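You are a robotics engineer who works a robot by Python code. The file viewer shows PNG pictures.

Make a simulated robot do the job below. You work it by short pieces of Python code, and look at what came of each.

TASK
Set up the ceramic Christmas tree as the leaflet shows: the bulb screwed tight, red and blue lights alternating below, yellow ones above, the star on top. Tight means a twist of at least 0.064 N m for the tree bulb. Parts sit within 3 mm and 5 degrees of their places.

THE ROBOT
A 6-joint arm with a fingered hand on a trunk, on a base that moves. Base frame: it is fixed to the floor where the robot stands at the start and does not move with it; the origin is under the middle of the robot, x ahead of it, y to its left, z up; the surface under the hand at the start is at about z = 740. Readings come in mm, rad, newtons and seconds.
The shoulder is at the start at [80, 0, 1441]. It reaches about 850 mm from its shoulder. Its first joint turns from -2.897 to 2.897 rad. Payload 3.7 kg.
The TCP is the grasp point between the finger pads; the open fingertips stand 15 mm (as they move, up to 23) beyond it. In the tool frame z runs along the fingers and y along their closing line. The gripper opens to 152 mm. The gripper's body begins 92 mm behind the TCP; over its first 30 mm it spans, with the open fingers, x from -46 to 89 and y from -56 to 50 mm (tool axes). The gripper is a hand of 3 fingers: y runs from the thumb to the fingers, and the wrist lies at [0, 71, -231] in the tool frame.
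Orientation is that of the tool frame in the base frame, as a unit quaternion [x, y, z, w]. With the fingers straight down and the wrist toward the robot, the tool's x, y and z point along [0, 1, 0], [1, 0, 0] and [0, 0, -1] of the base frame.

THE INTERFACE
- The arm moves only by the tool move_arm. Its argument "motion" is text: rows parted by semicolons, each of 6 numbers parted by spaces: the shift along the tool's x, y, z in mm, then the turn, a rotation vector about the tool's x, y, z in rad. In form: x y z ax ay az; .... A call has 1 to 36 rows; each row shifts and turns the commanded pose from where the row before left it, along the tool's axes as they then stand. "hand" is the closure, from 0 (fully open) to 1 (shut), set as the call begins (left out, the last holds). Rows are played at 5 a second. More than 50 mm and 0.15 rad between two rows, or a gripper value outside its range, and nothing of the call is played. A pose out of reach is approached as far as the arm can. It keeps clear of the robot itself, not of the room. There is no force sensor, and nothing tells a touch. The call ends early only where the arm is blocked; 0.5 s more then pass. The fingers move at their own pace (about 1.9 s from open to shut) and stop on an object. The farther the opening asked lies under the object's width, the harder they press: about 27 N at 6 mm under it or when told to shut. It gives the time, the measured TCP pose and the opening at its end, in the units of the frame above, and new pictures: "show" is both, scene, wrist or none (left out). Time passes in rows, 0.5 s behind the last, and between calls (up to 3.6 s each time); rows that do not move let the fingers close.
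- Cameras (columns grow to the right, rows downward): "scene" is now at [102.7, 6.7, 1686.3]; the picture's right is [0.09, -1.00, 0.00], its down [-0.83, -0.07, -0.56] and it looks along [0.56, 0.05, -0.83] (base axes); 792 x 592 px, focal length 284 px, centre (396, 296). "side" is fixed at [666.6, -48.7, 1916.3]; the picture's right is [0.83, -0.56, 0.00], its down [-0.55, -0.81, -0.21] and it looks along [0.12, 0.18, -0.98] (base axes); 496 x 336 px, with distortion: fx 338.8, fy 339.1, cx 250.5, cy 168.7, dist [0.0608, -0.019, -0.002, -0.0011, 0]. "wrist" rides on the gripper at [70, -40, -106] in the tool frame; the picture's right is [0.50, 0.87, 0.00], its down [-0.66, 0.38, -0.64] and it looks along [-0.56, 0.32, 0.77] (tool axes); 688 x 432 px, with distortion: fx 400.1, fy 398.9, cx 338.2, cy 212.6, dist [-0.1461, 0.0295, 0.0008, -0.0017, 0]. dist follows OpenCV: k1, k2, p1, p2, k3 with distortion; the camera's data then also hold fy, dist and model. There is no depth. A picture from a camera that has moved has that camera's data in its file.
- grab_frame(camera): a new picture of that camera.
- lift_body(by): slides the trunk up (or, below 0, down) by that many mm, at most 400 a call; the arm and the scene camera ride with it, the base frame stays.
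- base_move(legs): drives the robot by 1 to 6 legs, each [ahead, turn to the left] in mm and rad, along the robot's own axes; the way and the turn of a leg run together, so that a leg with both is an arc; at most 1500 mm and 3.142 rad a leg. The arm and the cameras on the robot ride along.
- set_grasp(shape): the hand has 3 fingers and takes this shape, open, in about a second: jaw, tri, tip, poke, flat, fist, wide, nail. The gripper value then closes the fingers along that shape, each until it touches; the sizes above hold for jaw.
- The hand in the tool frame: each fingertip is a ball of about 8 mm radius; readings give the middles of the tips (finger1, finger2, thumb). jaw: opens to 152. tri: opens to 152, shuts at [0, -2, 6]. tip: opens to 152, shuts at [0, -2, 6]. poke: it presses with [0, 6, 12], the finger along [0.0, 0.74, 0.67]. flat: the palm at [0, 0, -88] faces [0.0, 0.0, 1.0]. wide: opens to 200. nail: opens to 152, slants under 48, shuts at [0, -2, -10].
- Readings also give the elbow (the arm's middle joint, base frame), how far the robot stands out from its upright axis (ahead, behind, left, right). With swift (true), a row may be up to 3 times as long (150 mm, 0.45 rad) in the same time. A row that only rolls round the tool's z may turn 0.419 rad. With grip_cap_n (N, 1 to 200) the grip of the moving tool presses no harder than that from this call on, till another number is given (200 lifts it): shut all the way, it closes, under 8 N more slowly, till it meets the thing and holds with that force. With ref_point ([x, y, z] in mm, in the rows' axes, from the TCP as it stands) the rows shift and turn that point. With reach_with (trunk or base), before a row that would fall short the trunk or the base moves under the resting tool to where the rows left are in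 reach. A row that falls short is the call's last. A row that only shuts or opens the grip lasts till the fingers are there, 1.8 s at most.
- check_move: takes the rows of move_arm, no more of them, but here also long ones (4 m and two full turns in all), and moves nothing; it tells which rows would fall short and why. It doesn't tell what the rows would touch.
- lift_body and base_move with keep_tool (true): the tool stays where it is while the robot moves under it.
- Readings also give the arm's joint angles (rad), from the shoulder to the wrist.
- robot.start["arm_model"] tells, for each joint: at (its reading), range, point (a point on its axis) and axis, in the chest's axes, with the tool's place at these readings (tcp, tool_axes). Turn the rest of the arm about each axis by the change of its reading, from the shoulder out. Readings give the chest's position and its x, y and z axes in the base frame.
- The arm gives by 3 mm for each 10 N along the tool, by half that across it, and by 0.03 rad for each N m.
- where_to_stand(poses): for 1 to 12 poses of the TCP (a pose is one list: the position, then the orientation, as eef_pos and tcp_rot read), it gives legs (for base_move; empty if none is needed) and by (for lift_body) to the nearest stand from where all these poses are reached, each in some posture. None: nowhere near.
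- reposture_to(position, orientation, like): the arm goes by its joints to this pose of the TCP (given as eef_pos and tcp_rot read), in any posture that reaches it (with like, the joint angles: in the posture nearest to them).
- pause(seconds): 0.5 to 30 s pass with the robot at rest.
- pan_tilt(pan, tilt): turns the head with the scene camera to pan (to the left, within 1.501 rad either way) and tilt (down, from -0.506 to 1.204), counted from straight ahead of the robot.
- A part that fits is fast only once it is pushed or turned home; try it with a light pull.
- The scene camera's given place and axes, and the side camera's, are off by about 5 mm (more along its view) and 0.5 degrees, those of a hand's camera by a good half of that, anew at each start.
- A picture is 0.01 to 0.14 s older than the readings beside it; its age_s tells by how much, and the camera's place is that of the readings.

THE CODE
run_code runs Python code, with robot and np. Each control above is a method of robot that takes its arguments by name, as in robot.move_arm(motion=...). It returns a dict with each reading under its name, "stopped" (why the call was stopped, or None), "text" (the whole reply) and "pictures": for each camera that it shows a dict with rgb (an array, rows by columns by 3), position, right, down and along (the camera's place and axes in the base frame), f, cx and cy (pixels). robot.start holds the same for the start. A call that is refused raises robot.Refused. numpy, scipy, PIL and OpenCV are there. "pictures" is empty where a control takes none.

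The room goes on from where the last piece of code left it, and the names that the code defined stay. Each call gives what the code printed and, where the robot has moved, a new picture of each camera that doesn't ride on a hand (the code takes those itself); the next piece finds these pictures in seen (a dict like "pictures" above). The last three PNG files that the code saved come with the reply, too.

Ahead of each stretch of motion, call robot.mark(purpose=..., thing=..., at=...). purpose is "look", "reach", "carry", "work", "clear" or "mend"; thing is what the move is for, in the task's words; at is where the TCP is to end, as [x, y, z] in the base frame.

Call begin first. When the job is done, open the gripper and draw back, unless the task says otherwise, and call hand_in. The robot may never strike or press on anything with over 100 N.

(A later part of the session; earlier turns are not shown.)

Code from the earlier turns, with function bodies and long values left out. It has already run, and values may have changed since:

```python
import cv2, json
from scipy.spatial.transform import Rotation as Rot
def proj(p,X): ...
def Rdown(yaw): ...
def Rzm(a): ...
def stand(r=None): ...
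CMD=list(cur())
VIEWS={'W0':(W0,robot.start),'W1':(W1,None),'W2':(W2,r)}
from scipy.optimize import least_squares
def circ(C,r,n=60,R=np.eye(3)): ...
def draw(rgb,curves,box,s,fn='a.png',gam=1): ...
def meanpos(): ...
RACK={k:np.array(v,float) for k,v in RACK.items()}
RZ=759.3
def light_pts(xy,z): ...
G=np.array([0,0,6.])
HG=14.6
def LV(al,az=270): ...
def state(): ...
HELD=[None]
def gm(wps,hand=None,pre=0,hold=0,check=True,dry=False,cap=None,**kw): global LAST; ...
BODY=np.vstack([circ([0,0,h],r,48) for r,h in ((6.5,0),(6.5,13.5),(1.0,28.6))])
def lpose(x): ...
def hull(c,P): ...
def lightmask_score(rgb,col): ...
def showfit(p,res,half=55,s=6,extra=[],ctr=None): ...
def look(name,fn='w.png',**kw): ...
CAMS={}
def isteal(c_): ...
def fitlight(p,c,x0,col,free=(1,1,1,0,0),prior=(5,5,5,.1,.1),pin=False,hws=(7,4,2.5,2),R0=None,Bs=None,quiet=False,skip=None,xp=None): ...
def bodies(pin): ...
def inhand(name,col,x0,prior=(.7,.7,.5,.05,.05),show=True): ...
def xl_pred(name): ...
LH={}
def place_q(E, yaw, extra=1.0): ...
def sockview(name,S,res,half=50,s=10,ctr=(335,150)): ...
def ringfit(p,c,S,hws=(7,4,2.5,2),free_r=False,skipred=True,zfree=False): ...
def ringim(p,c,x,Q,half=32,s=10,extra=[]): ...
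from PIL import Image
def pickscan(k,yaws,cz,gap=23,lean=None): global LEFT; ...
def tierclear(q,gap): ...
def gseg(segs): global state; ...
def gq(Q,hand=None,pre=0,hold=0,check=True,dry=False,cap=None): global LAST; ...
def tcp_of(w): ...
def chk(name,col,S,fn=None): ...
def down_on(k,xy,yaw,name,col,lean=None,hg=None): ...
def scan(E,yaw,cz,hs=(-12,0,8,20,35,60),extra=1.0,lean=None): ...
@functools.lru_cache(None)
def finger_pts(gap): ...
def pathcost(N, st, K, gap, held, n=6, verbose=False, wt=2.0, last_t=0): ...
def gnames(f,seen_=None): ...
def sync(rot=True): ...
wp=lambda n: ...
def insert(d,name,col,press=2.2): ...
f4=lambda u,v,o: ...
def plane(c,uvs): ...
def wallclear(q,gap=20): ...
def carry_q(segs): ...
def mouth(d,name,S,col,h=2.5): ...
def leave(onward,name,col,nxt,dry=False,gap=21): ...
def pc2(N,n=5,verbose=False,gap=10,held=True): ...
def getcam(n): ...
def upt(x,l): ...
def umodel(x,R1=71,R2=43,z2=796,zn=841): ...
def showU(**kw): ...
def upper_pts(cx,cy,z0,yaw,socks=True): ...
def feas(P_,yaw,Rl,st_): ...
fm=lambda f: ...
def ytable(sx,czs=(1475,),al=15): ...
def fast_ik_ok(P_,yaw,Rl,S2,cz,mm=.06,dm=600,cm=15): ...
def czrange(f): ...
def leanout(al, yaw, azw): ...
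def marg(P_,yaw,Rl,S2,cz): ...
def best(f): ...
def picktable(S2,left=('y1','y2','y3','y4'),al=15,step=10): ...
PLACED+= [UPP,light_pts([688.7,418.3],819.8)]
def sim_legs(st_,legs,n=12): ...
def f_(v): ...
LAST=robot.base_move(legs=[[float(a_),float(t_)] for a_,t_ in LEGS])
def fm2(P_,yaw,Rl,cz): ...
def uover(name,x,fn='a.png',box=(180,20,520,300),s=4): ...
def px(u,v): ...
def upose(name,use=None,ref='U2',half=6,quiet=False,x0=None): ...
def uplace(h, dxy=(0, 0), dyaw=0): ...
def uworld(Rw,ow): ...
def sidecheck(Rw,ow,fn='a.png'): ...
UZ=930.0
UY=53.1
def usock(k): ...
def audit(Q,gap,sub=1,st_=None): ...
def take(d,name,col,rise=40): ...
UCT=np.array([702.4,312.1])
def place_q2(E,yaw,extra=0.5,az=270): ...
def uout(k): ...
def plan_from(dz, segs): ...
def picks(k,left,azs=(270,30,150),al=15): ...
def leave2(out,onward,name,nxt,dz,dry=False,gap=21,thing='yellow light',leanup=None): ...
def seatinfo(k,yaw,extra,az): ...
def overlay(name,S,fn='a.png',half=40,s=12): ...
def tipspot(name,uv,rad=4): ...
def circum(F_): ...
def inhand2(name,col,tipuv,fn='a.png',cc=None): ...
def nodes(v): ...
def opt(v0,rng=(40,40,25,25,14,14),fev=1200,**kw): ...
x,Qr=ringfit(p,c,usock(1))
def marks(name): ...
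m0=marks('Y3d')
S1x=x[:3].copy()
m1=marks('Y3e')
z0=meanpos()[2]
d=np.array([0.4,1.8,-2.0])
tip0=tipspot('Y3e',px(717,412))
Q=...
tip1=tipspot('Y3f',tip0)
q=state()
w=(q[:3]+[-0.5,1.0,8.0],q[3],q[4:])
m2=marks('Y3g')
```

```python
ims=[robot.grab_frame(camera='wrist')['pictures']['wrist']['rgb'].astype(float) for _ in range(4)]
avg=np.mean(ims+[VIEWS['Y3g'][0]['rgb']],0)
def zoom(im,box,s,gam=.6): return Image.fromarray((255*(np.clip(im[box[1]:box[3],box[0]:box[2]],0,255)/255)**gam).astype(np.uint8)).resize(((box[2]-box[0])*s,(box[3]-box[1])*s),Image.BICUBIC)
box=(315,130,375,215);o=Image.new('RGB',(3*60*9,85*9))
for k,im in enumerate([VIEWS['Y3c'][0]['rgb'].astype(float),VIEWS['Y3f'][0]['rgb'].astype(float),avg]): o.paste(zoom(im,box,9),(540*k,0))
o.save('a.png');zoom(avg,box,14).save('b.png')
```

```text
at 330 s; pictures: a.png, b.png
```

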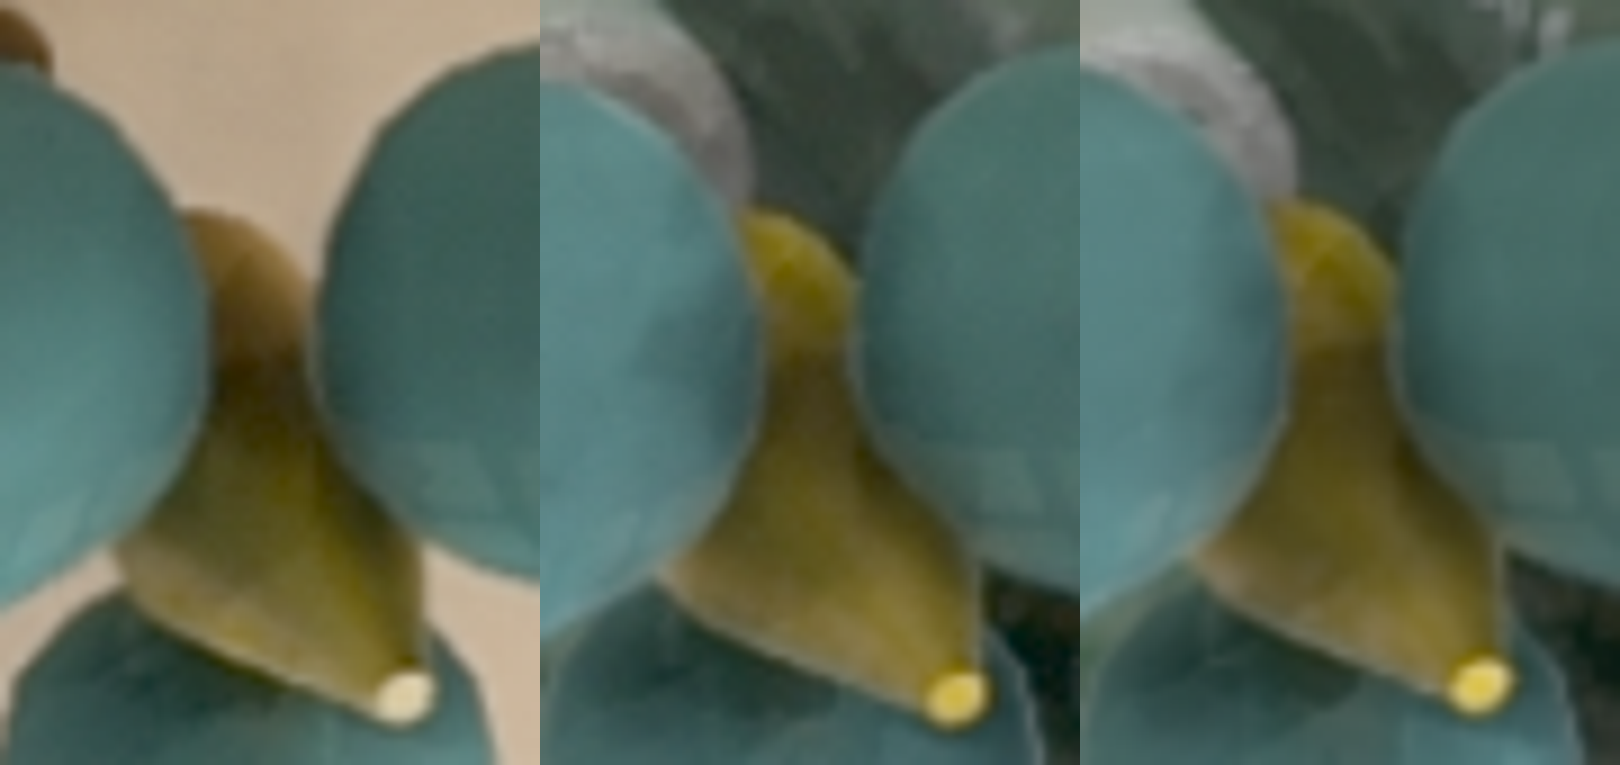

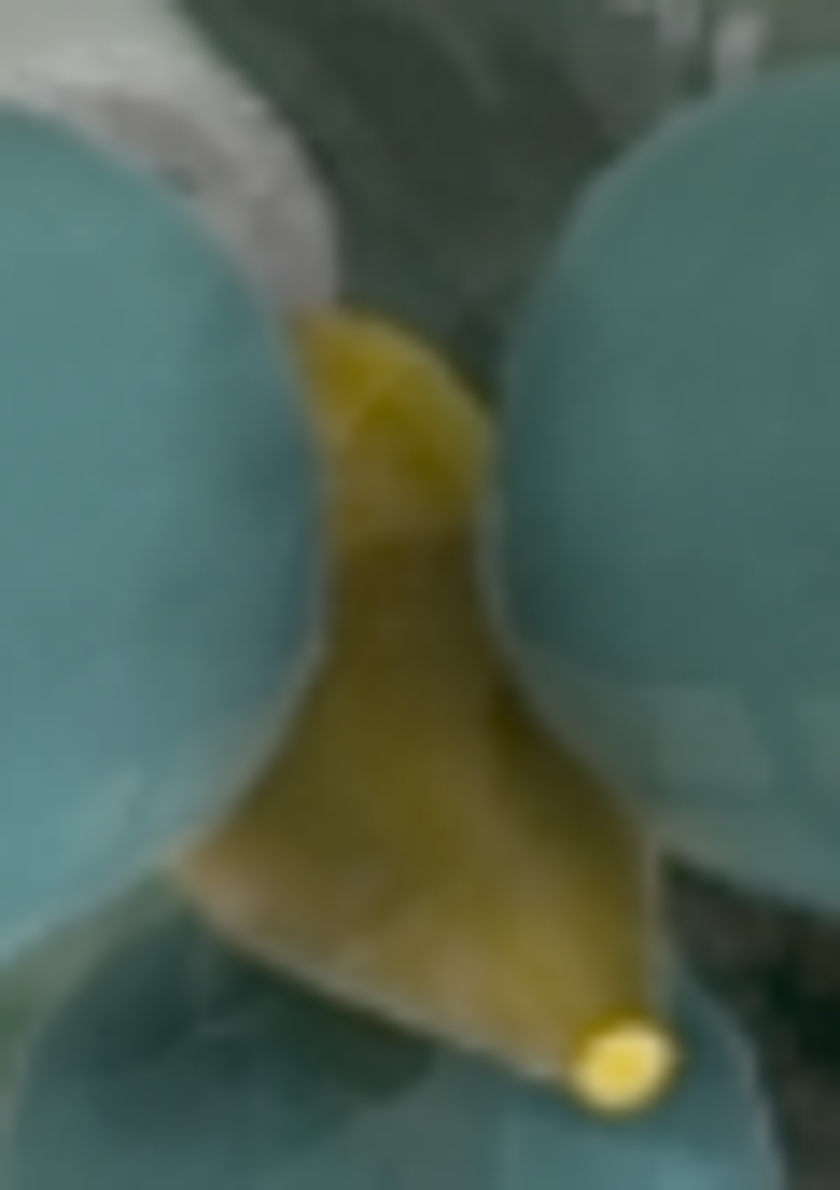

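```python
f14=lambda L:np.array([[315+(u+.5)/14-.5,130+(v+.5)/14-.5] for u,v in L])
Qe=f14([(330,314),(365,318),(400,330),(435,357),(468,396),(493,433),(658,850),(658,900),(660,960),(180,874),(207,913),(251,953),(331,996),(421,1036),(521,1073)]);tipuv=f14([(622,1062)])[0]
c_,t_,R_=CAMS['Y3g'];Bd=np.vstack([circ([0,0,h],r_1,96) for r_1,h in {(round(float(np.hypot(*b[:2])),2),round(float(b[2]),2)) for b in BODY}])
S1now=S1x+np.mean([b_-a_ for a_,b_ in zip(m0,m2)],0)
xr,_=ringfit(VIEWS['Y3g'][0],c_,S1now,hws=(2.5,2));print(S1now)
cc=np.array([-.7,.8,5.4]);x0=xl_pred('Y3g');sc_=np.array([1,1,1,.03,.03])
for hg in (13.4,14.4,15.4,16.4):
    def f(v):
        x=x0+(v-1)*sc_;Rl,o=lpose(x);H=hull(c_,Bd@Rl.T+o).astype(np.float32)
        e=[cv2.pointPolygonTest(H,(float(a),float(b)),True) for a,b in Qe];O_=R_.T@(o-t_);A_=R_.T@Rl[:,2];s_=(cc[2]-O_[2])/A_[2];P_=O_+s_*A_
        return np.r_[np.array(e)/.35,(proj(c_,(o+28.6*Rl[:,2])[None])[0]-tipuv)/.2,(P_[:2]-cc[:2])/.7,(s_-hg)/.1]
    s_=least_squares(f,np.ones(5),diff_step=2e-2);x=x0+(s_.x-1)*sc_;Rl,o=lpose(x);E=o-12*Rl[:,2];O_=R_.T@(o-t_);A_=R_.T@Rl[:,2]
    print(hg,'cost %.1f'%s_.cost,'edge',(s_.fun[:15].mean()*.35).round(2),'axis at tips',(s_.fun[-3:-1]*.7+cc[:2]).round(1),'to socket',S1now-E,'tilt',np.degrees(x[3:]),'pin px',proj(c_,E[None])[0])
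print('socket px',proj(c_,S1now[None])[0])
```

```text
ring [655.01 349.73 958.     8.     3.8 ] n [np.int64(23), np.int64(0), np.int64(10)] med res 0.33
[655.36 349.43 958.  ]
13.4 cost 9.4 edge -0.22 axis at tips [0.3 0.5] to socket [-0.64 -0.04 -3.94] tilt [-0.96 -2.28] pin px [324.95 154.57]
14.4 cost 12.6 edge -0.3 axis at tips [-0.  1.] to socket [-0.85  0.38 -3.01] tilt [-0.51 -2.19] pin px [324.91 154.36]
15.4 cost 18.0 edge -0.39 axis at tips [-0.4  1.6] to socket [-1.07  0.79 -2.08] tilt [-0.07 -2.1 ] pin px [324.87 154.17]
16.4 cost 25.6 edge -0.48 axis at tips [-0.7  2.2] to socket [-1.27  1.17 -1.15] tilt [ 0.44 -1.98] pin px [324.78 153.91]
socket px [320.56 151.19]
at 330 s; pictures: none, as the robot has not moved
```

```python
def f(v):
    x=x0+(v-1)*sc_;Rl,o=lpose(x);H=hull(c_,Bd@Rl.T+o).astype(np.float32)
    e=[cv2.pointPolygonTest(H,(float(a),float(b)),True) for a,b in Qe];O_=R_.T@(o-t_);A_=R_.T@Rl[:,2];s_=(cc[2]-O_[2])/A_[2];P_=O_+s_*A_
    return np.r_[np.array(e)/.35,(proj(c_,(o+28.6*Rl[:,2])[None])[0]-tipuv)/.2,(P_[:2]-cc[:2])/.7,(s_-15.4)/.1]
x=x0+(least_squares(f,np.ones(5),diff_step=2e-2).x-1)*sc_;Rl,o=lpose(x);LH['O']=R_.T@(o-t_);LH['A']=R_.T@Rl[:,2]
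sync(False);q=state();z0=meanpos()[2];tip0=tipspot('Y3g',tip0)
Q=gseg([([(q[:3]+[-1.3,1.1,0],q[3],q[4:])],dict(step=5)),([(q[:3]+[-1.3,1.1,-5],q[3],q[4:])],dict(step=2.6,ease=0))])
robot.mark(purpose='mend',thing='yellow light',at=tcp_of((q[:3]+[-1.3,1.1,-15],q[3],q[4:])));gq(Q,check=False)
p,c=look('Y3h');tip1=tipspot('Y3h',tip0);m3=marks('Y3h');print('moved',meanpos()[2]-z0,'tip shift',tip1-tip0,[b_-a_ for a_,b_ in zip(m0,m3)])
dd=overlay('Y3h',S1x+np.mean([b_-a_ for a_,b_ in zip(m0,m3)],0),'b.png');sidecheck(Rzm(np.radians(UY)),np.r_[UCT,UZ],'a.png')
```

```text
vet 3 rows: joints 0.14 reach 369 leaflet 88 hand 3 (row 1) held 9 forearm 99
t 331.4 cmd [651.3  350.77 987.17] yaw -38.0 | cam [-1.5 -0.5  4. ] eef [-0.8  0.8  1.6] fk [-1.3  0.1 -0.1] | rot [ 0.  5. -2.] gap 11.3 cz 1474.0 
ring [666.71 262.34 958.     8.     3.8 ] n [np.int64(41), np.int64(56), np.int64(10)] med res 0.46
light [740.55 360.86 958.  ] tilt [0. 0.] n 122 mean res -0.06 med 0.31
moved -3.153467273928527 tip shift [-0.41  0.22] [array([0.01, 0.54, 0.  ]), array([-0.7 ,  0.76,  0.  ])]
pin end [653.93 349.87 956.93] to socket [ 1.23 -0.95  1.07] tilt [-0.1  -2.12]
at 331 s; pictures: scene, side, w.png, b.png, a.png
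```

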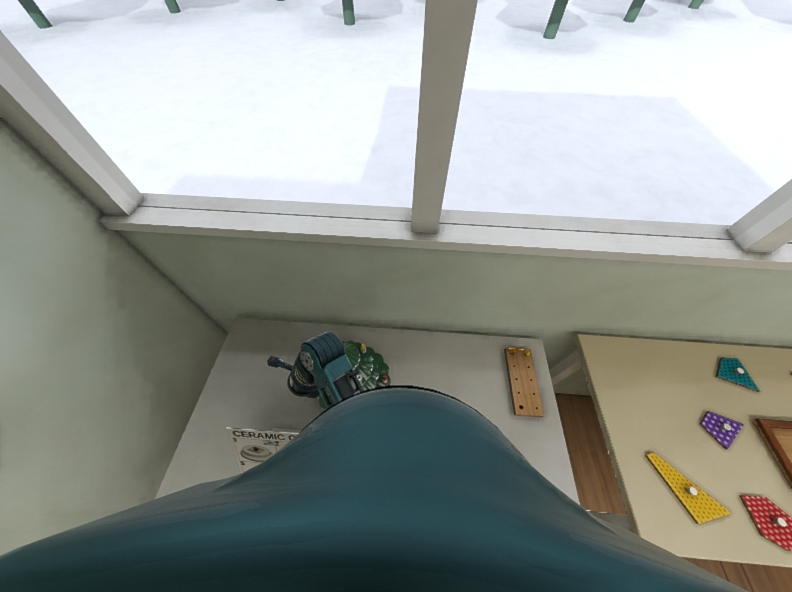

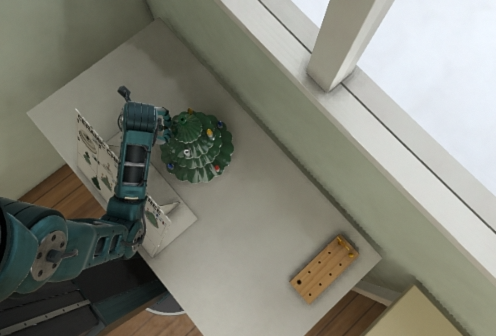

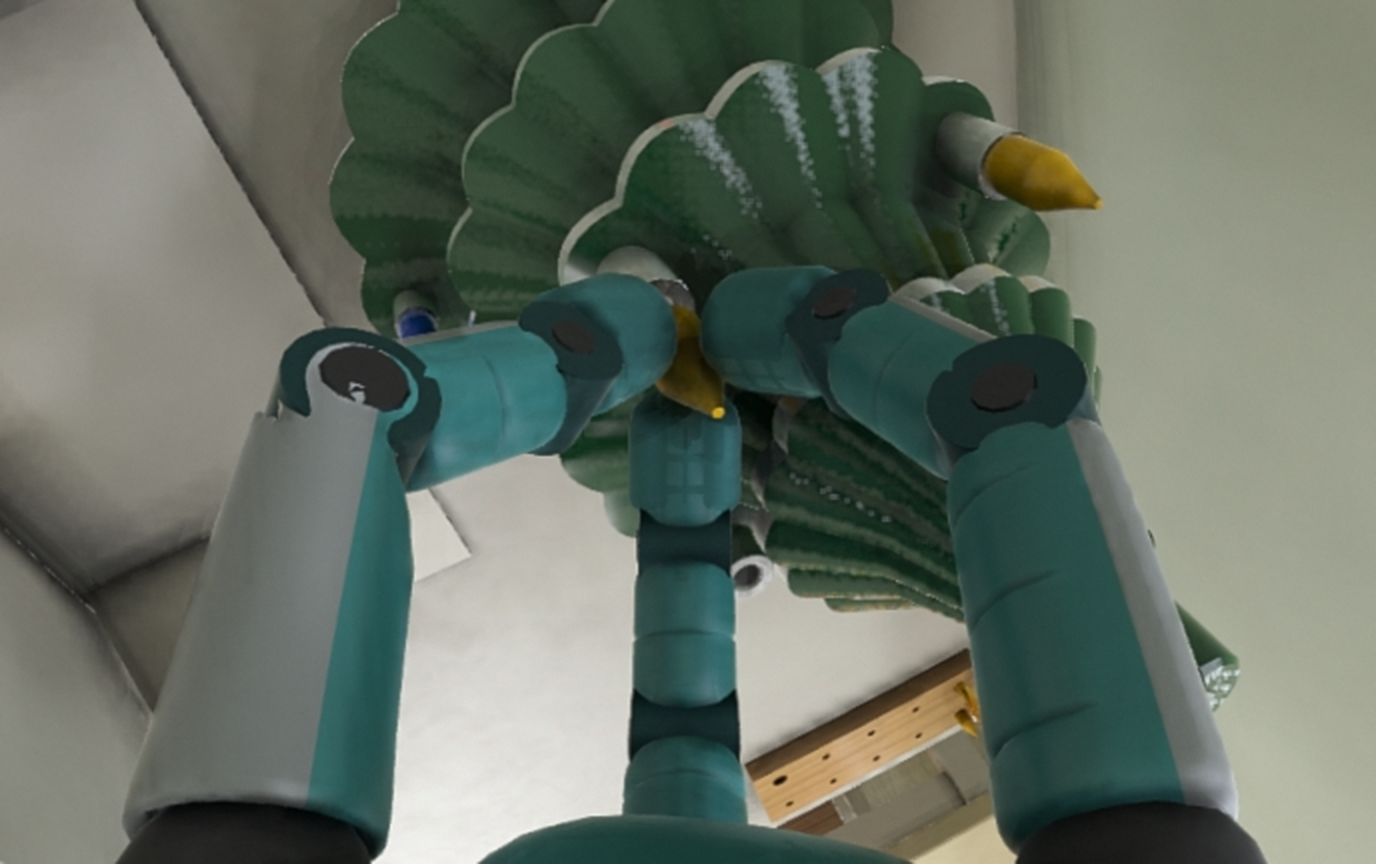

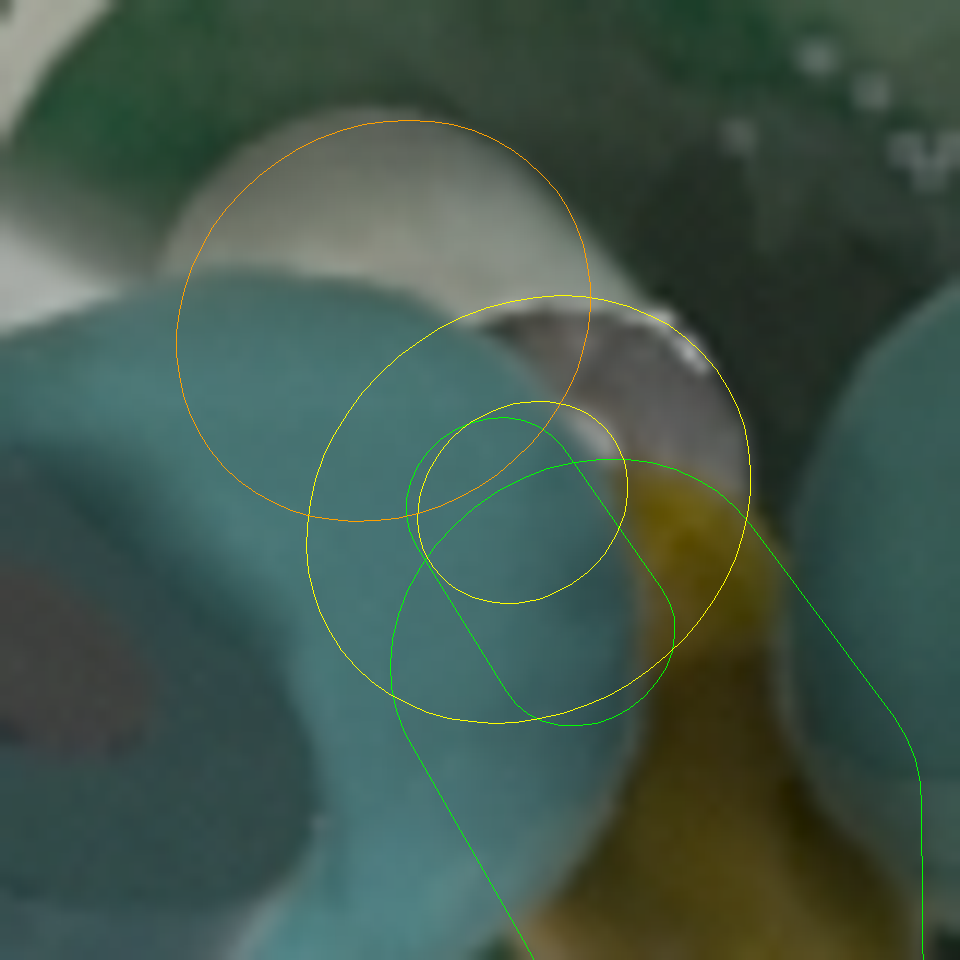

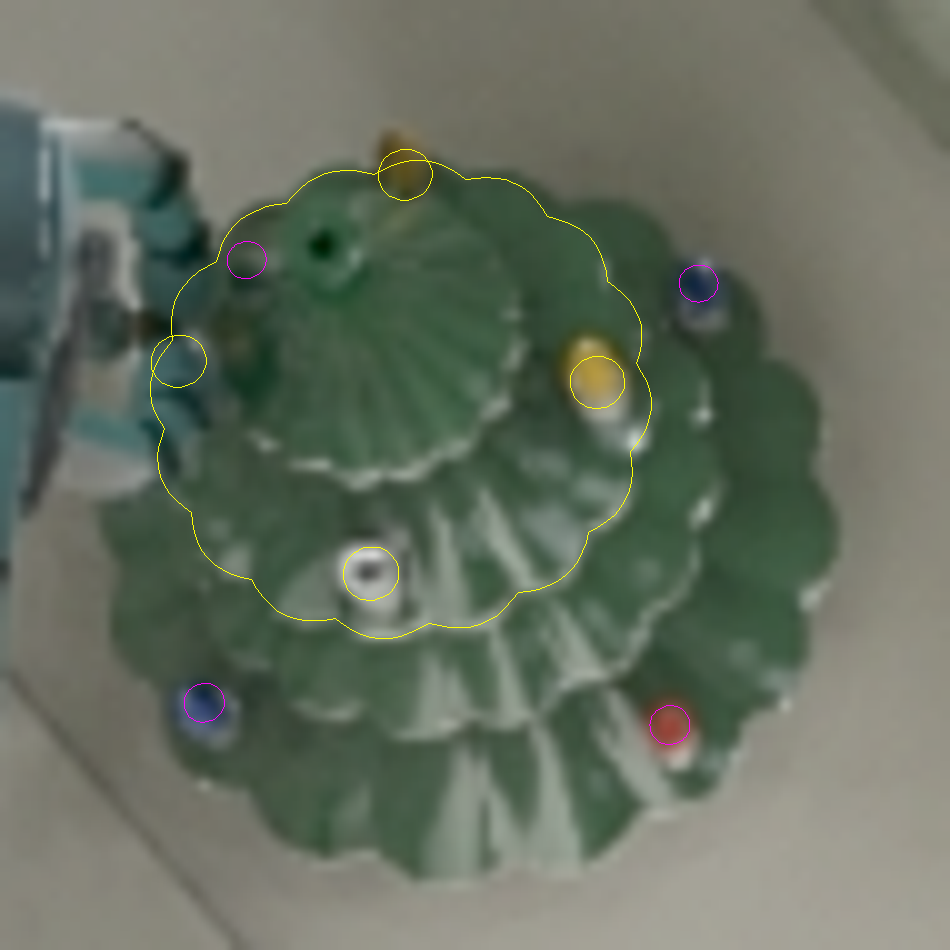

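```python
import inspect
print(state())
print(tip0, m0)
```

```text
[653.4  351.08 981.56 -38.    -0.25   0.26   0.  ]
[359.27 205.34] (array([666.7, 261.8, 958. ]), array([741.25, 360.1 , 958.  ]))
at 331 s; pictures: none, as the robot has not moved
```

```python
print(meanpos(), CMD[0])
z00=meanpos().copy()
sync(False);q=state()
w=(q[:3]+[0.45,-0.35,-5.0],q[3],q[4:])
robot.mark(purpose='work',thing='yellow light',at=tcp_of(w))
gm([w],step=2.6,check=False,ease=0)
print('moved',meanpos()-z00)
p,c=look('Y3i')
print('tip shift',tipspot('Y3i',tip0)-tip0)
print(marks('Y3i'),m0)
sidecheck(Rzm(np.radians(UY)),np.r_[UCT,UZ],'a.png')
Image.fromarray(p['rgb'][100:260,270:430]).resize((960,960),Image.LANCZOS).save('b.png')
```

```text
[650.07 350.92 989.01] [651.3  350.77 987.17]
vet 2 rows: joints 0.16 reach 371 leaflet 86 hand 3 (row 1) held 7 forearm 99
t 332.3 cmd [650.52 350.57 984.01] yaw -38.0 | cam [-0.3 -1.6  0.4] eef [ 0.2 -1.2 -2.5] fk [ 0.5 -0.7 -1.8] | rot [-0.  5. -3.] gap 10.8 cz 1474.0 
moved [ 0.57 -1.49 -6.28]
tip shift [0.07 0.27]
ring [666.29 263.41 958.     8.     3.8 ] n [np.int64(46), np.int64(64), np.int64(10)] med res 0.33
light [740.09 360.73 958.  ] tilt [0. 0.] n 131 mean res 0.36 med 0.33
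(array([666.29, 263.41, 958.  ]), array([740.09, 360.73, 958.  ])) (array([666.7, 261.8, 958. ]), array([741.25, 360.1 , 958.  ]))
at 332 s; pictures: scene, side, w.png, a.png, b.png
```

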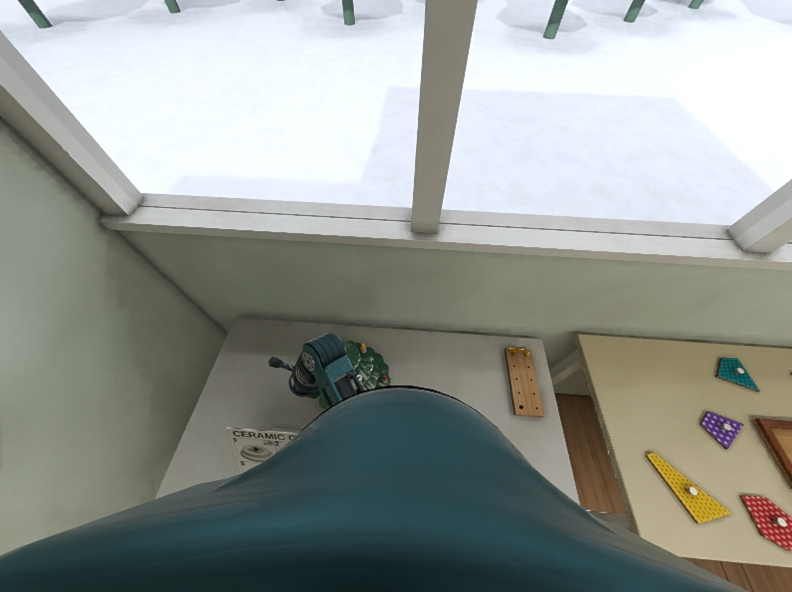

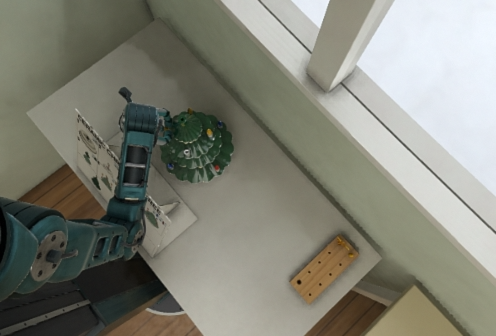

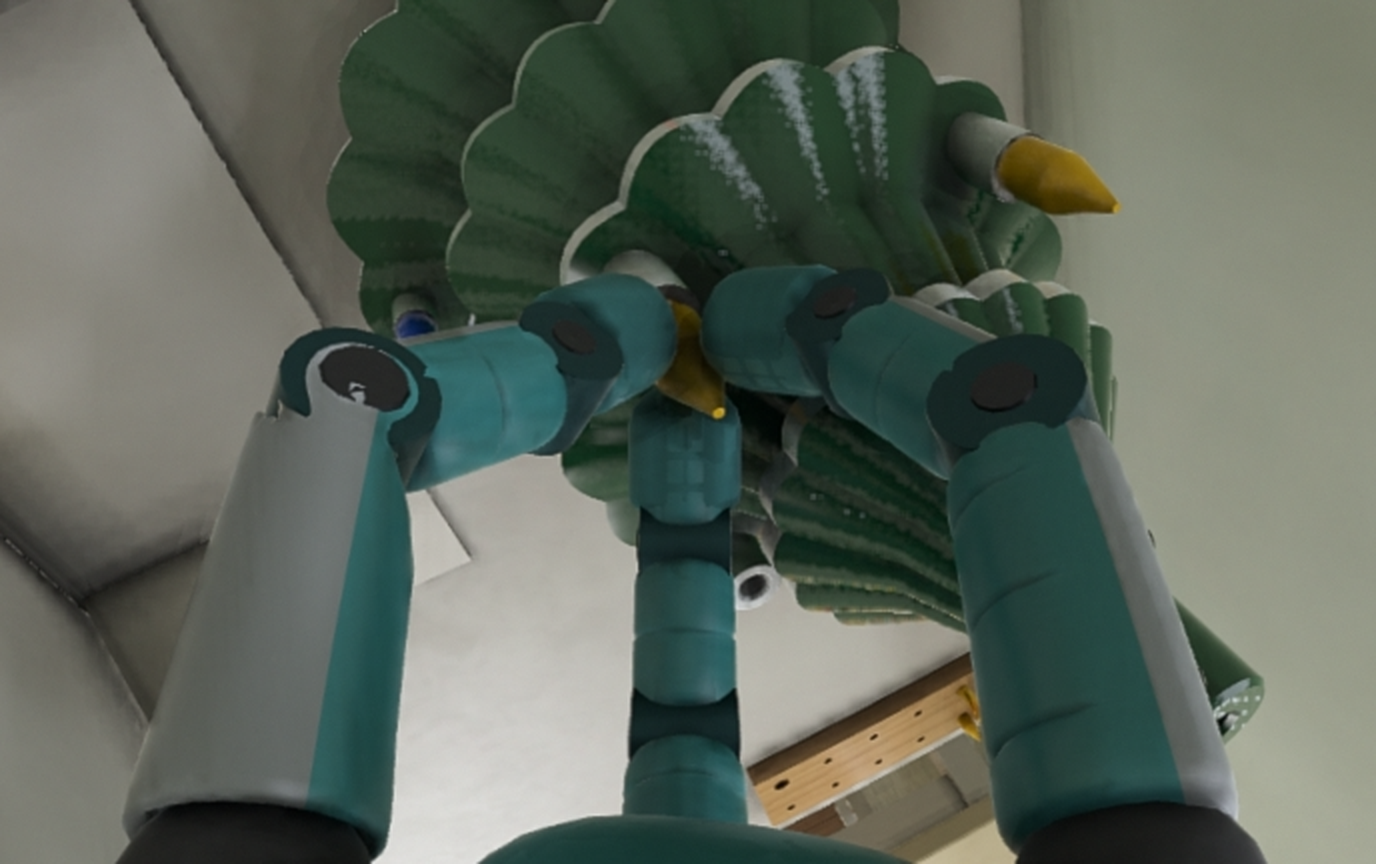

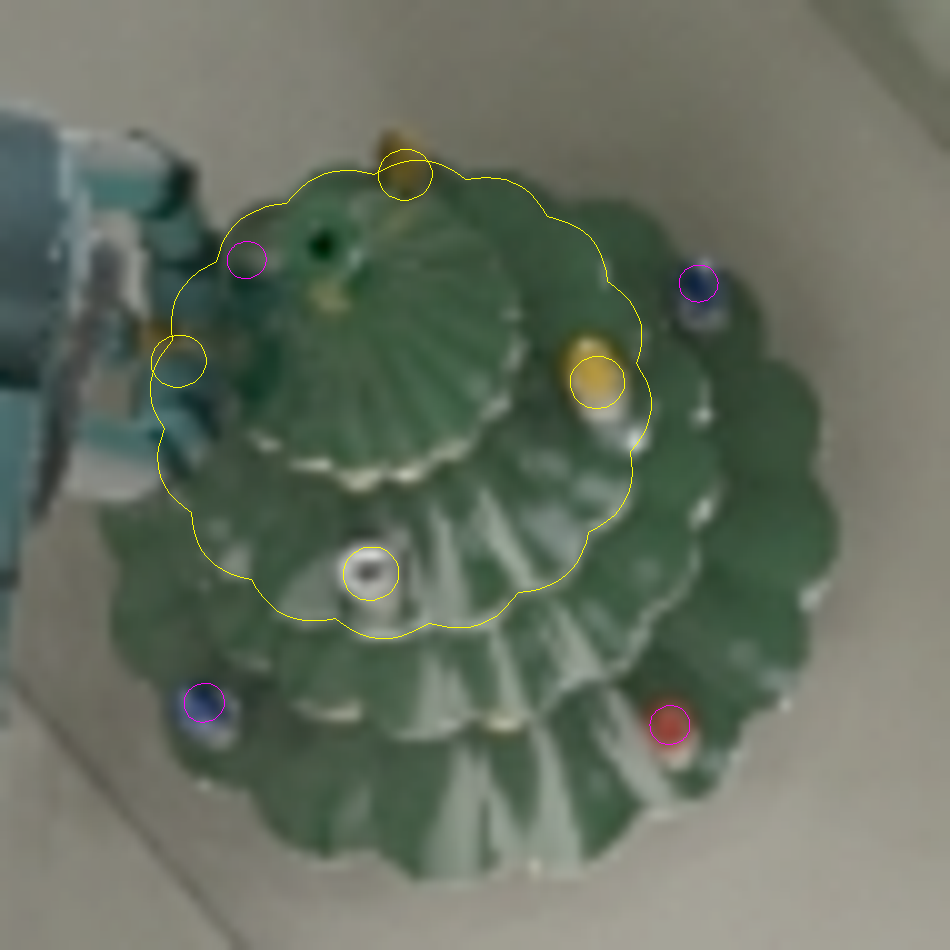

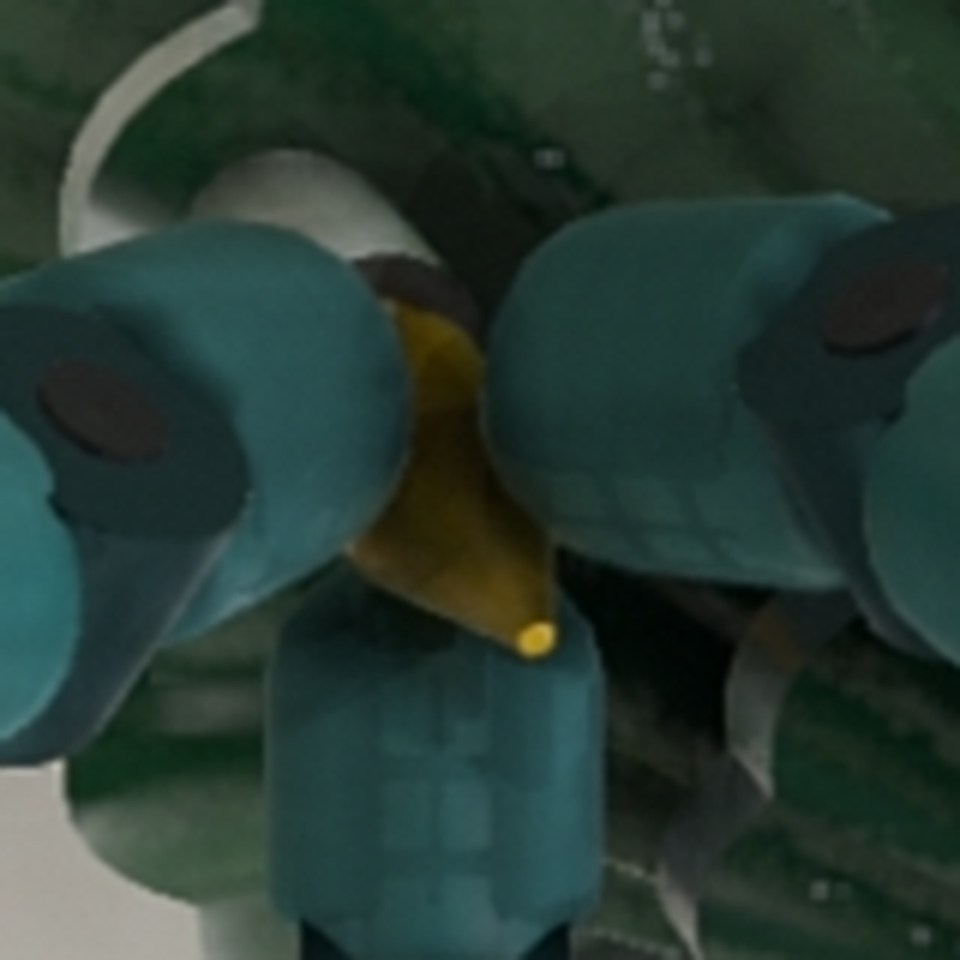

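```python
Gm_=CAMS['Y3i'][1]+CAMS['Y3i'][2]@G;print('G',Gm_,'base of light',CAMS['Y3i'][1]+CAMS['Y3i'][2]@LH['O'])
z00=meanpos().copy()
sync(False);q=state()
w=(q[:3]+[0,0,-5.6],q[3],q[4:])
robot.mark(purpose='work',thing='yellow light',at=tcp_of(w))
gm([w],step=2.9,check=False,ease=0)
print('moved',meanpos()-z00)
p,c=look('Y3j')
print('tip shift',tipspot('Y3j',tip0)-tip0)
print(marks('Y3j'),m0)
print('base of light',CAMS['Y3j'][1]+CAMS['Y3j'][2]@LH['O'])
sidecheck(Rzm(np.radians(UY)),np.r_[UCT,UZ],'a.png')
Image.fromarray(p['rgb'][100:260,270:430]).resize((960,960),Image.LANCZOS).save('b.png')
```

```text
G [652.72 349.73 977.12] base of light [654.06 348.39 962.64]
vet 2 rows: joints 0.18 reach 375 leaflet 82 hand 2 (row 1) held 2 forearm 99
t 333.2 cmd [650.64 349.43 977.13] yaw -38.0 | cam [1.5 0.1 1.7] eef [-0.3  0.1  0.1] fk [-0.3  0.1 -0.5] | rot [ 0.  6. -3.] gap 11.5 cz 1474.0 
moved [ 0.29  0.07 -5.21]
tip shift [0.11 0.22]
ring [666.23 263.31 958.     8.     3.8 ] n [np.int64(56), np.int64(72), np.int64(10)] med res 0.31
light [739.49 361.13 958.  ] tilt [0. 0.] n 128 mean res 0.16 med 0.22
(array([666.23, 263.31, 958.  ]), array([739.49, 361.13, 958.  ])) (array([666.7, 261.8, 958. ]), array([741.25, 360.1 , 958.  ]))
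base of light [654.34 348.47 957.43]
at 333 s; pictures: scene, side, w.png, a.png, b.png
```

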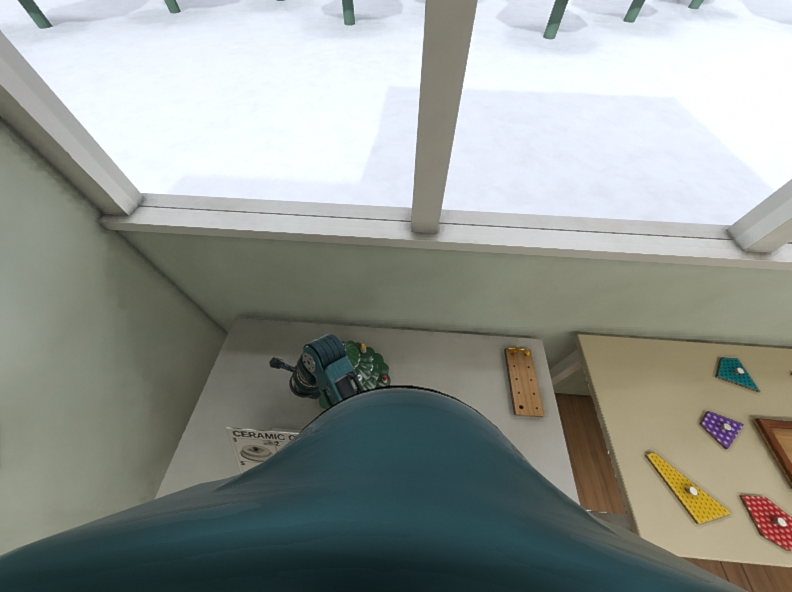

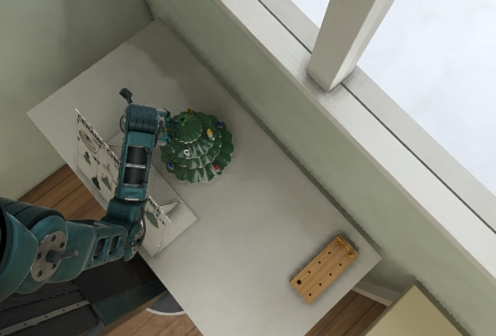

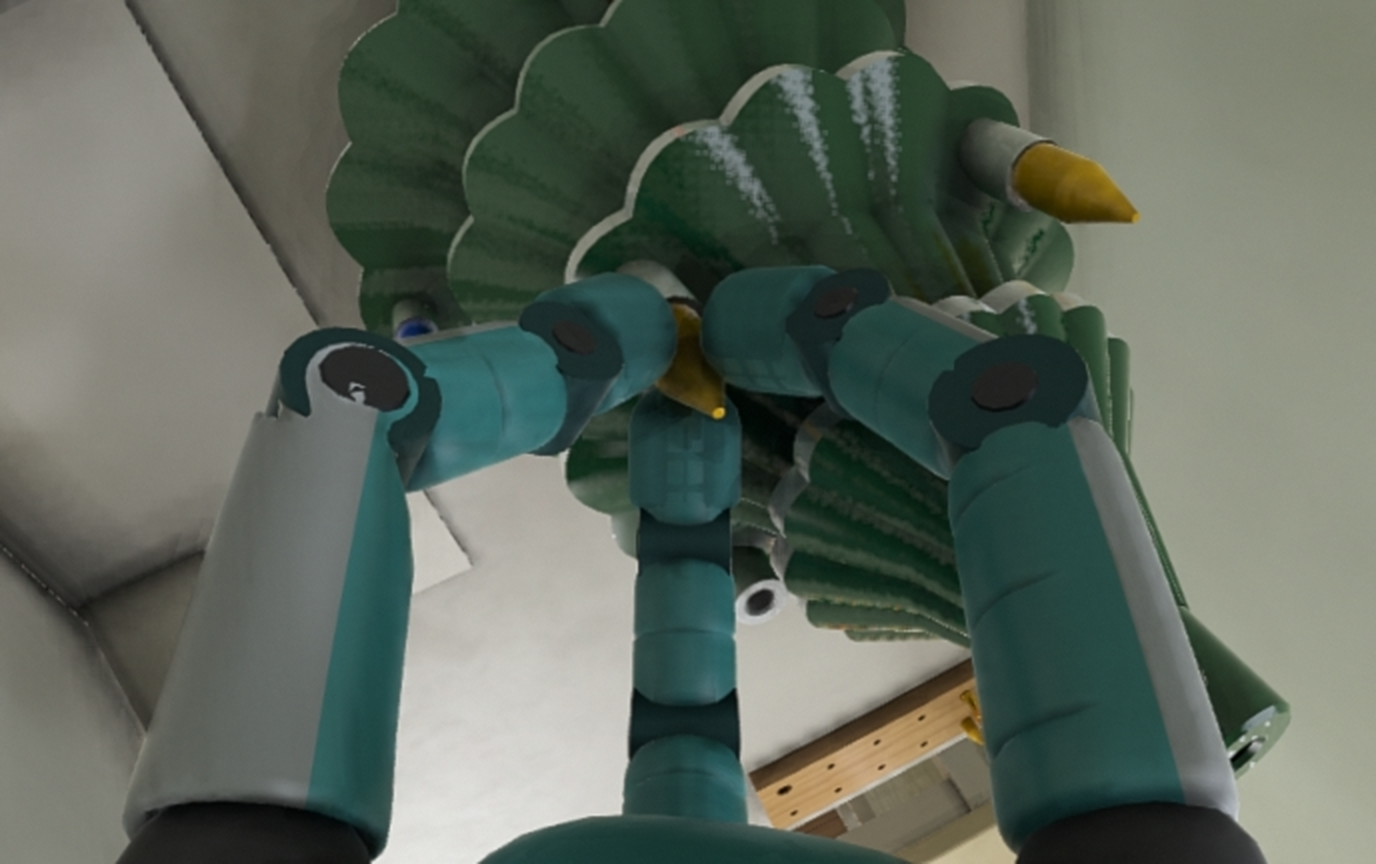

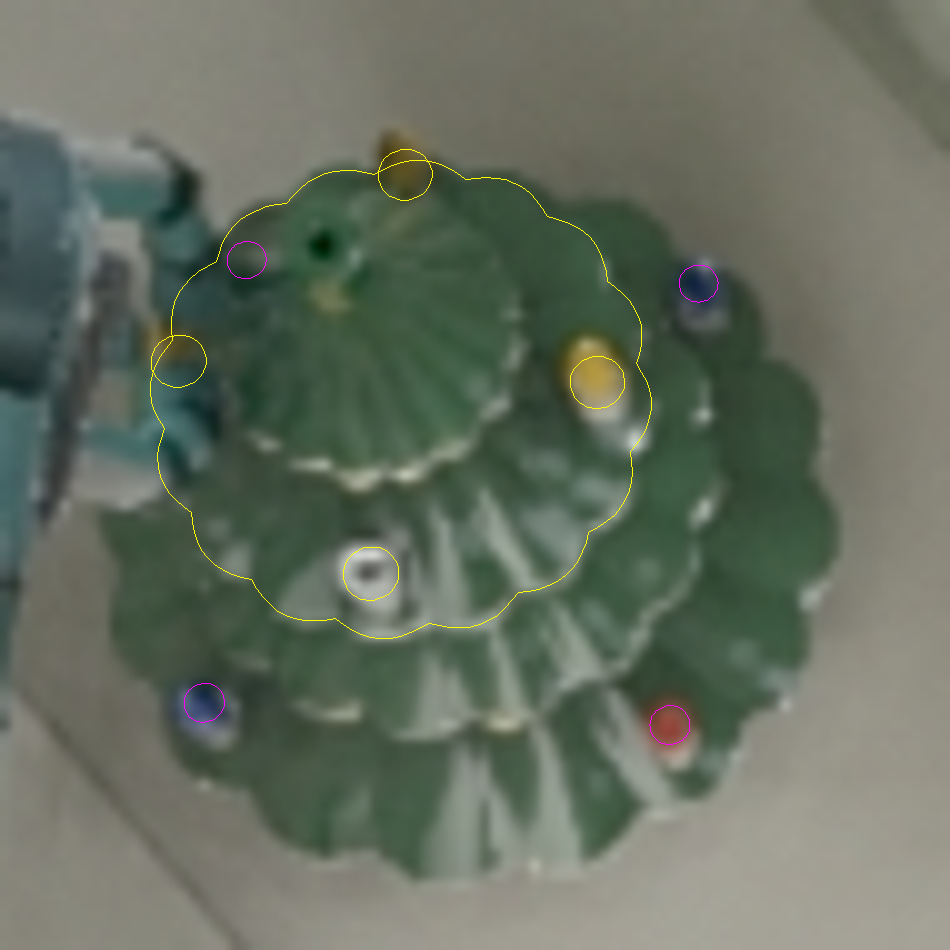

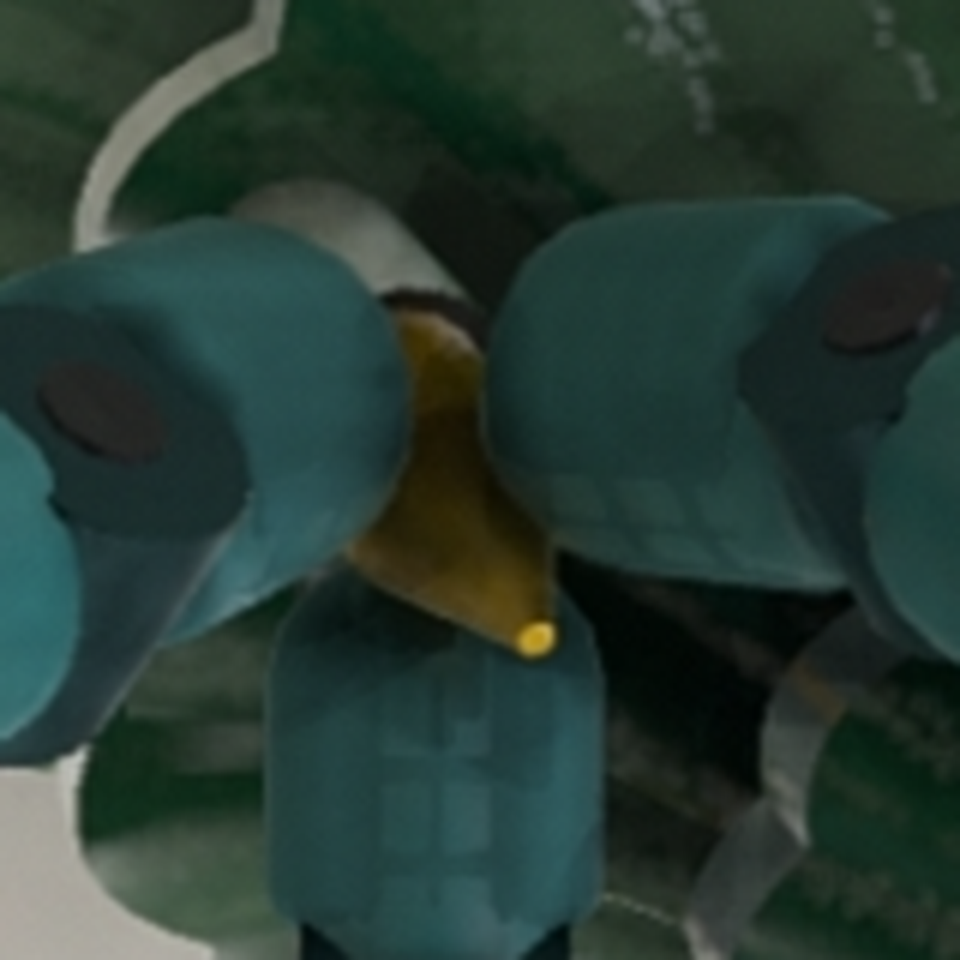

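```python
HELD[0]=None;PLACED.append(light_pts([654.5,348.6],958))
print(state(),LV(16,160),RACK['y4'],stand())
```

```text
[652.75 349.74 971.53 -38.    -0.25   0.26   0.  ] [0.1  0.26 0.  ] [ 923.27 -268.07] (345.7, 105.2, np.float64(0.11233577603888546), 1474.0)
at 333 s; pictures: none, as the robot has not moved
```

```python
picks('y4',{'y4'},azs=(150,160,170),al=16)
lean4=LV(16,160)
dz=1474-1240
endz=RZ+HG+40+dz
out=np.array([np.cos(np.radians(185)),np.sin(np.radians(185)),0])
lv=np.array([-.26,.26,0])
onward=[([([606,322,1000],-49,lv),([622,226,995],-75,lv*[.9,1,1]),([748,19,1005],-108,np.array([-.12,.26,0])),([*RACK['y4'],endz],-147,lean4)],dict(step=45,blend=60))]
print(endz)
leave2(out,onward,'Y3k','yellow light',dz,dry=True)
```

```text
y4 150 ['-160:h6 z1275 j1.6', '-150:h9 z1250 j1.5', '-140:h10 z1200 j1.4', '-130:h6 z1150 j1.4']
y4 160 ['-160:h6 z1275 j1.6', '-150:h9 z1250 j1.5', '-140:h10 z1225 j1.4', '-130:h6 z1175 j1.3']
y4 170 ['-160:h6 z1275 j1.7', '-150:h9 z1250 j1.6', '-140:h10 z1225 j1.4', '-130:h7 z1175 j1.4']
1047.9
vet 22 rows: joints 0.10 reach 582 leaflet 54 hand 2 (row 0) held 99 forearm 99
wall 33.11352000025087
[652. 350. 981. -38.] lean 21 j 0.16 j7 1.5 d 368 leaf 86 hand 1.9 
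[ 649.  349. 1000.  -38.] lean 21 j 0.10 j7 1.5 d 354 leaf 89 hand 6.5 
[ 634.  340. 1000.  -42.] lean 21 j 0.13 j7 1.6 d 340 leaf 76 hand 9.9 
[ 615.  319. 1000.  -49.] lean 21 j 0.20 j7 1.8 d 320 leaf 61 hand 21.2 
[612. 293. 998. -57.] lean 21 j 0.22 j7 1.8 d 307 leaf 58 hand 24.5 
[616. 265. 997. -64.] lean 20 j 0.19 j7 1.8 d 299 leaf 54 hand 32.4 
[625. 234. 996. -72.] lean 20 j 0.16 j7 1.8 d 293 leaf 54 hand 48.8 
[640. 197. 997. -79.] lean 19 j 0.16 j7 1.8 d 291 leaf 62 hand 53.1 
[662. 160. 998. -86.] lean 19 j 0.18 j7 1.7 d 297 leaf 76 hand 67.1 
[ 685.  122. 1000.  -92.] lean 18 j 0.16 j7 1.6 d 309 leaf 94 hand 89.9 
[ 708.   85. 1002.  -98.] lean 17 j 0.12 j7 1.6 d 325 leaf 115 hand 122.8 
[ 731.   47. 1004. -103.] lean 17 j 0.11 j7 1.6 d 345 leaf 98 hand 160.9 
[ 753.   10. 1007. -109.] lean 16 j 0.12 j7 1.6 d 367 leaf 86 hand 198.7 
[ 776.  -27. 1012. -114.] lean 16 j 0.14 j7 1.7 d 392 leaf 86 hand 240.4 
[ 799.  -64. 1017. -119.] lean 15 j 0.17 j7 1.7 d 418 leaf 96 hand 241.9 
[ 821. -101. 1023. -124.] lean 15 j 0.23 j7 1.7 d 446 leaf 117 hand 223.0 
[ 844. -138. 1029. -129.] lean 15 j 0.30 j7 1.7 d 475 leaf 144 hand 211.4 
[ 867. -175. 1034. -134.] lean 15 j 0.38 j7 1.7 d 505 leaf 176 hand 205.4 
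[ 889. -212. 1040. -139.] lean 15 j 0.49 j7 1.7 d 535 leaf 214 hand 205.0 
[ 912. -250. 1045. -144.] lean 16 j 0.62 j7 1.7 d 566 leaf 259 hand 207.3 
[ 919. -262. 1047. -146.] lean 16 j 0.68 j7 1.6 d 576 leaf 276 hand 208.6 
[ 923. -268. 1048. -147.] lean 16 j 0.71 j7 1.6 d 582 leaf 286 hand 209.5
at 333 s; pictures: none, as the robot has not moved
```

```python
p=VIEWS['Y3j'][0];c,tm,Rm=CAMS['Y3j']
ex=[]
for (al,az,colr) in [(16,160,(255,0,0)),(16,130,(0,255,0)),(20,180,(0,200,255))]:
    R_=Rdown(0)@Rot.from_rotvec(LV(al,az)).as_matrix();A=R_.T@[0,0,1.];O=G-14.4*A
    u=np.cross(A,[1,0,0]);u/=np.linalg.norm(u);v=np.cross(A,u);th=np.linspace(0,2*np.pi,30)
    for t,r in ((0,6.5),(-12,3),(-15,8)):
        C_=O+t*A+r*(np.outer(np.cos(th),u)+np.outer(np.sin(th),v))
        ex.append((proj(c,C_@Rm.T+tm),colr))
draw(p['rgb'],ex,(280,100,410,230),7,None,1).save('a.png')
for az in (130,145,160,180):
    R_=Rdown(0)@Rot.from_rotvec(LV(16,az)).as_matrix();sv=dict(LH);LH['A']=R_.T@[0,0,1.];LH['O']=G-14.4*LH['A']
    print('az',az)
    for yaw in (-97,-82,-67,-52): seatinfo(2,yaw,.5,az)
    LH.update(sv)
```

```text
az 130
2 -97 0.5 [('-3.4/-6.7', 'm0.33 d334 c84 j7 1.9'), ('-5.7/-8.6', 'm0.35 d340 c83 j7 1.9'), ('-8.3/-9.8', 'm0.38 d347 c82 j7 1.9')]
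2 -82 0.5 [('-0.6/-3.0', 'm0.31 d351 c91 j7 1.7'), ('-1.8/-3.8', 'm0.33 d357 c90 j7 1.7'), ('-3.0/-4.4', 'm0.35 d363 c90 j7 1.7')]
2 -67 0.5 [('2.5/1.0', 'm0.09 d373 c102 j7 1.6'), ('2.5/1.5', 'm0.11 d378 c101 j7 1.6'), ('2.7/1.9', 'm0.12 d384 c101 j7 1.5')]
2 -52 0.5 [('-1.6/-3.9', 'm-0.10 d395 c91 j7 1.4'), ('-2.8/-4.5', 'm-0.09 d400 c92 j7 1.4'), ('-3.4/-4.6', 'm-0.07 d406 c93 j7 1.4')]
az 145
2 -97 0.5 [('-3.8/-6.9', 'm0.30 d327 c83 j7 1.9'), ('-6.3/-8.7', 'm0.32 d333 c82 j7 1.9'), ('-8.5/-9.6', 'm0.35 d340 c81 j7 1.9')]
2 -82 0.5 [('-0.8/-3.1', 'm0.36 d341 c89 j7 1.7'), ('-2.0/-3.8', 'm0.38 d347 c88 j7 1.7'), ('-2.8/-4.2', 'm0.41 d353 c88 j7 1.7')]
2 -67 0.5 [('2.6/1.2', 'm0.14 d360 c99 j7 1.5'), ('2.7/1.5', 'm0.16 d365 c98 j7 1.5'), ('3.1/2.4', 'm0.18 d371 c98 j7 1.5')]
2 -52 0.5 [('-1.1/-3.5', 'm-0.06 d381 c99 j7 1.4'), ('-2.3/-4.2', 'm-0.05 d386 c100 j7 1.4'), ('-3.0/-4.3', 'm-0.03 d392 c98 j7 1.3')]
az 160
2 -97 0.5 [('-4.6/-7.6', 'm0.28 d322 c82 j7 2.0'), ('-7.2/-9.4', 'm0.30 d328 c81 j7 2.0'), ('-9.4/-9.2', 'm0.33 d335 c80 j7 2.0')]
2 -82 0.5 [('-1.2/-3.5', 'm0.32 d333 c88 j7 1.7'), ('-2.3/-4.1', 'm0.35 d339 c87 j7 1.7'), ('-2.9/-4.2', 'm0.37 d345 c86 j7 1.7')]
2 -67 0.5 [('2.6/1.2', 'm0.19 d348 c97 j7 1.5'), ('2.6/1.5', 'm0.21 d354 c96 j7 1.5'), ('2.9/2.1', 'm0.23 d360 c96 j7 1.5')]
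2 -52 0.5 [('-0.7/-3.1', 'm-0.02 d367 c106 j7 1.4'), ('-2.0/-3.9', 'm-0.00 d373 c104 j7 1.3'), ('-2.9/-4.3', 'm0.02 d378 c103 j7 1.3')]
az 180
2 -97 0.5 [('-5.8/-9.0', 'm0.27 d321 c82 j7 2.1'), ('-8.7/-10.0', 'm0.30 d327 c81 j7 2.1'), ('-9.7/-10.1', 'm0.32 d333 c80 j7 2.1')]
2 -82 0.5 [('-1.9/-4.2', 'm0.30 d327 c87 j7 1.8'), ('-3.2/-4.7', 'm0.32 d332 c86 j7 1.8'), ('-3.7/-4.8', 'm0.35 d339 c85 j7 1.8')]
2 -67 0.5 [('2.4/1.0', 'm0.25 d338 c95 j7 1.6'), ('2.3/1.3', 'm0.27 d343 c94 j7 1.6'), ('2.3/1.5', 'm0.29 d349 c93 j7 1.5')]
2 -52 0.5 [('-0.5/-2.9', 'm0.04 d352 c106 j7 1.4'), ('-1.9/-3.9', 'm0.06 d357 c101 j7 1.4'), ('-3.3/-4.8', 'm0.08 d364 c97 j7 1.3')]
at 333 s; pictures: a.png
```

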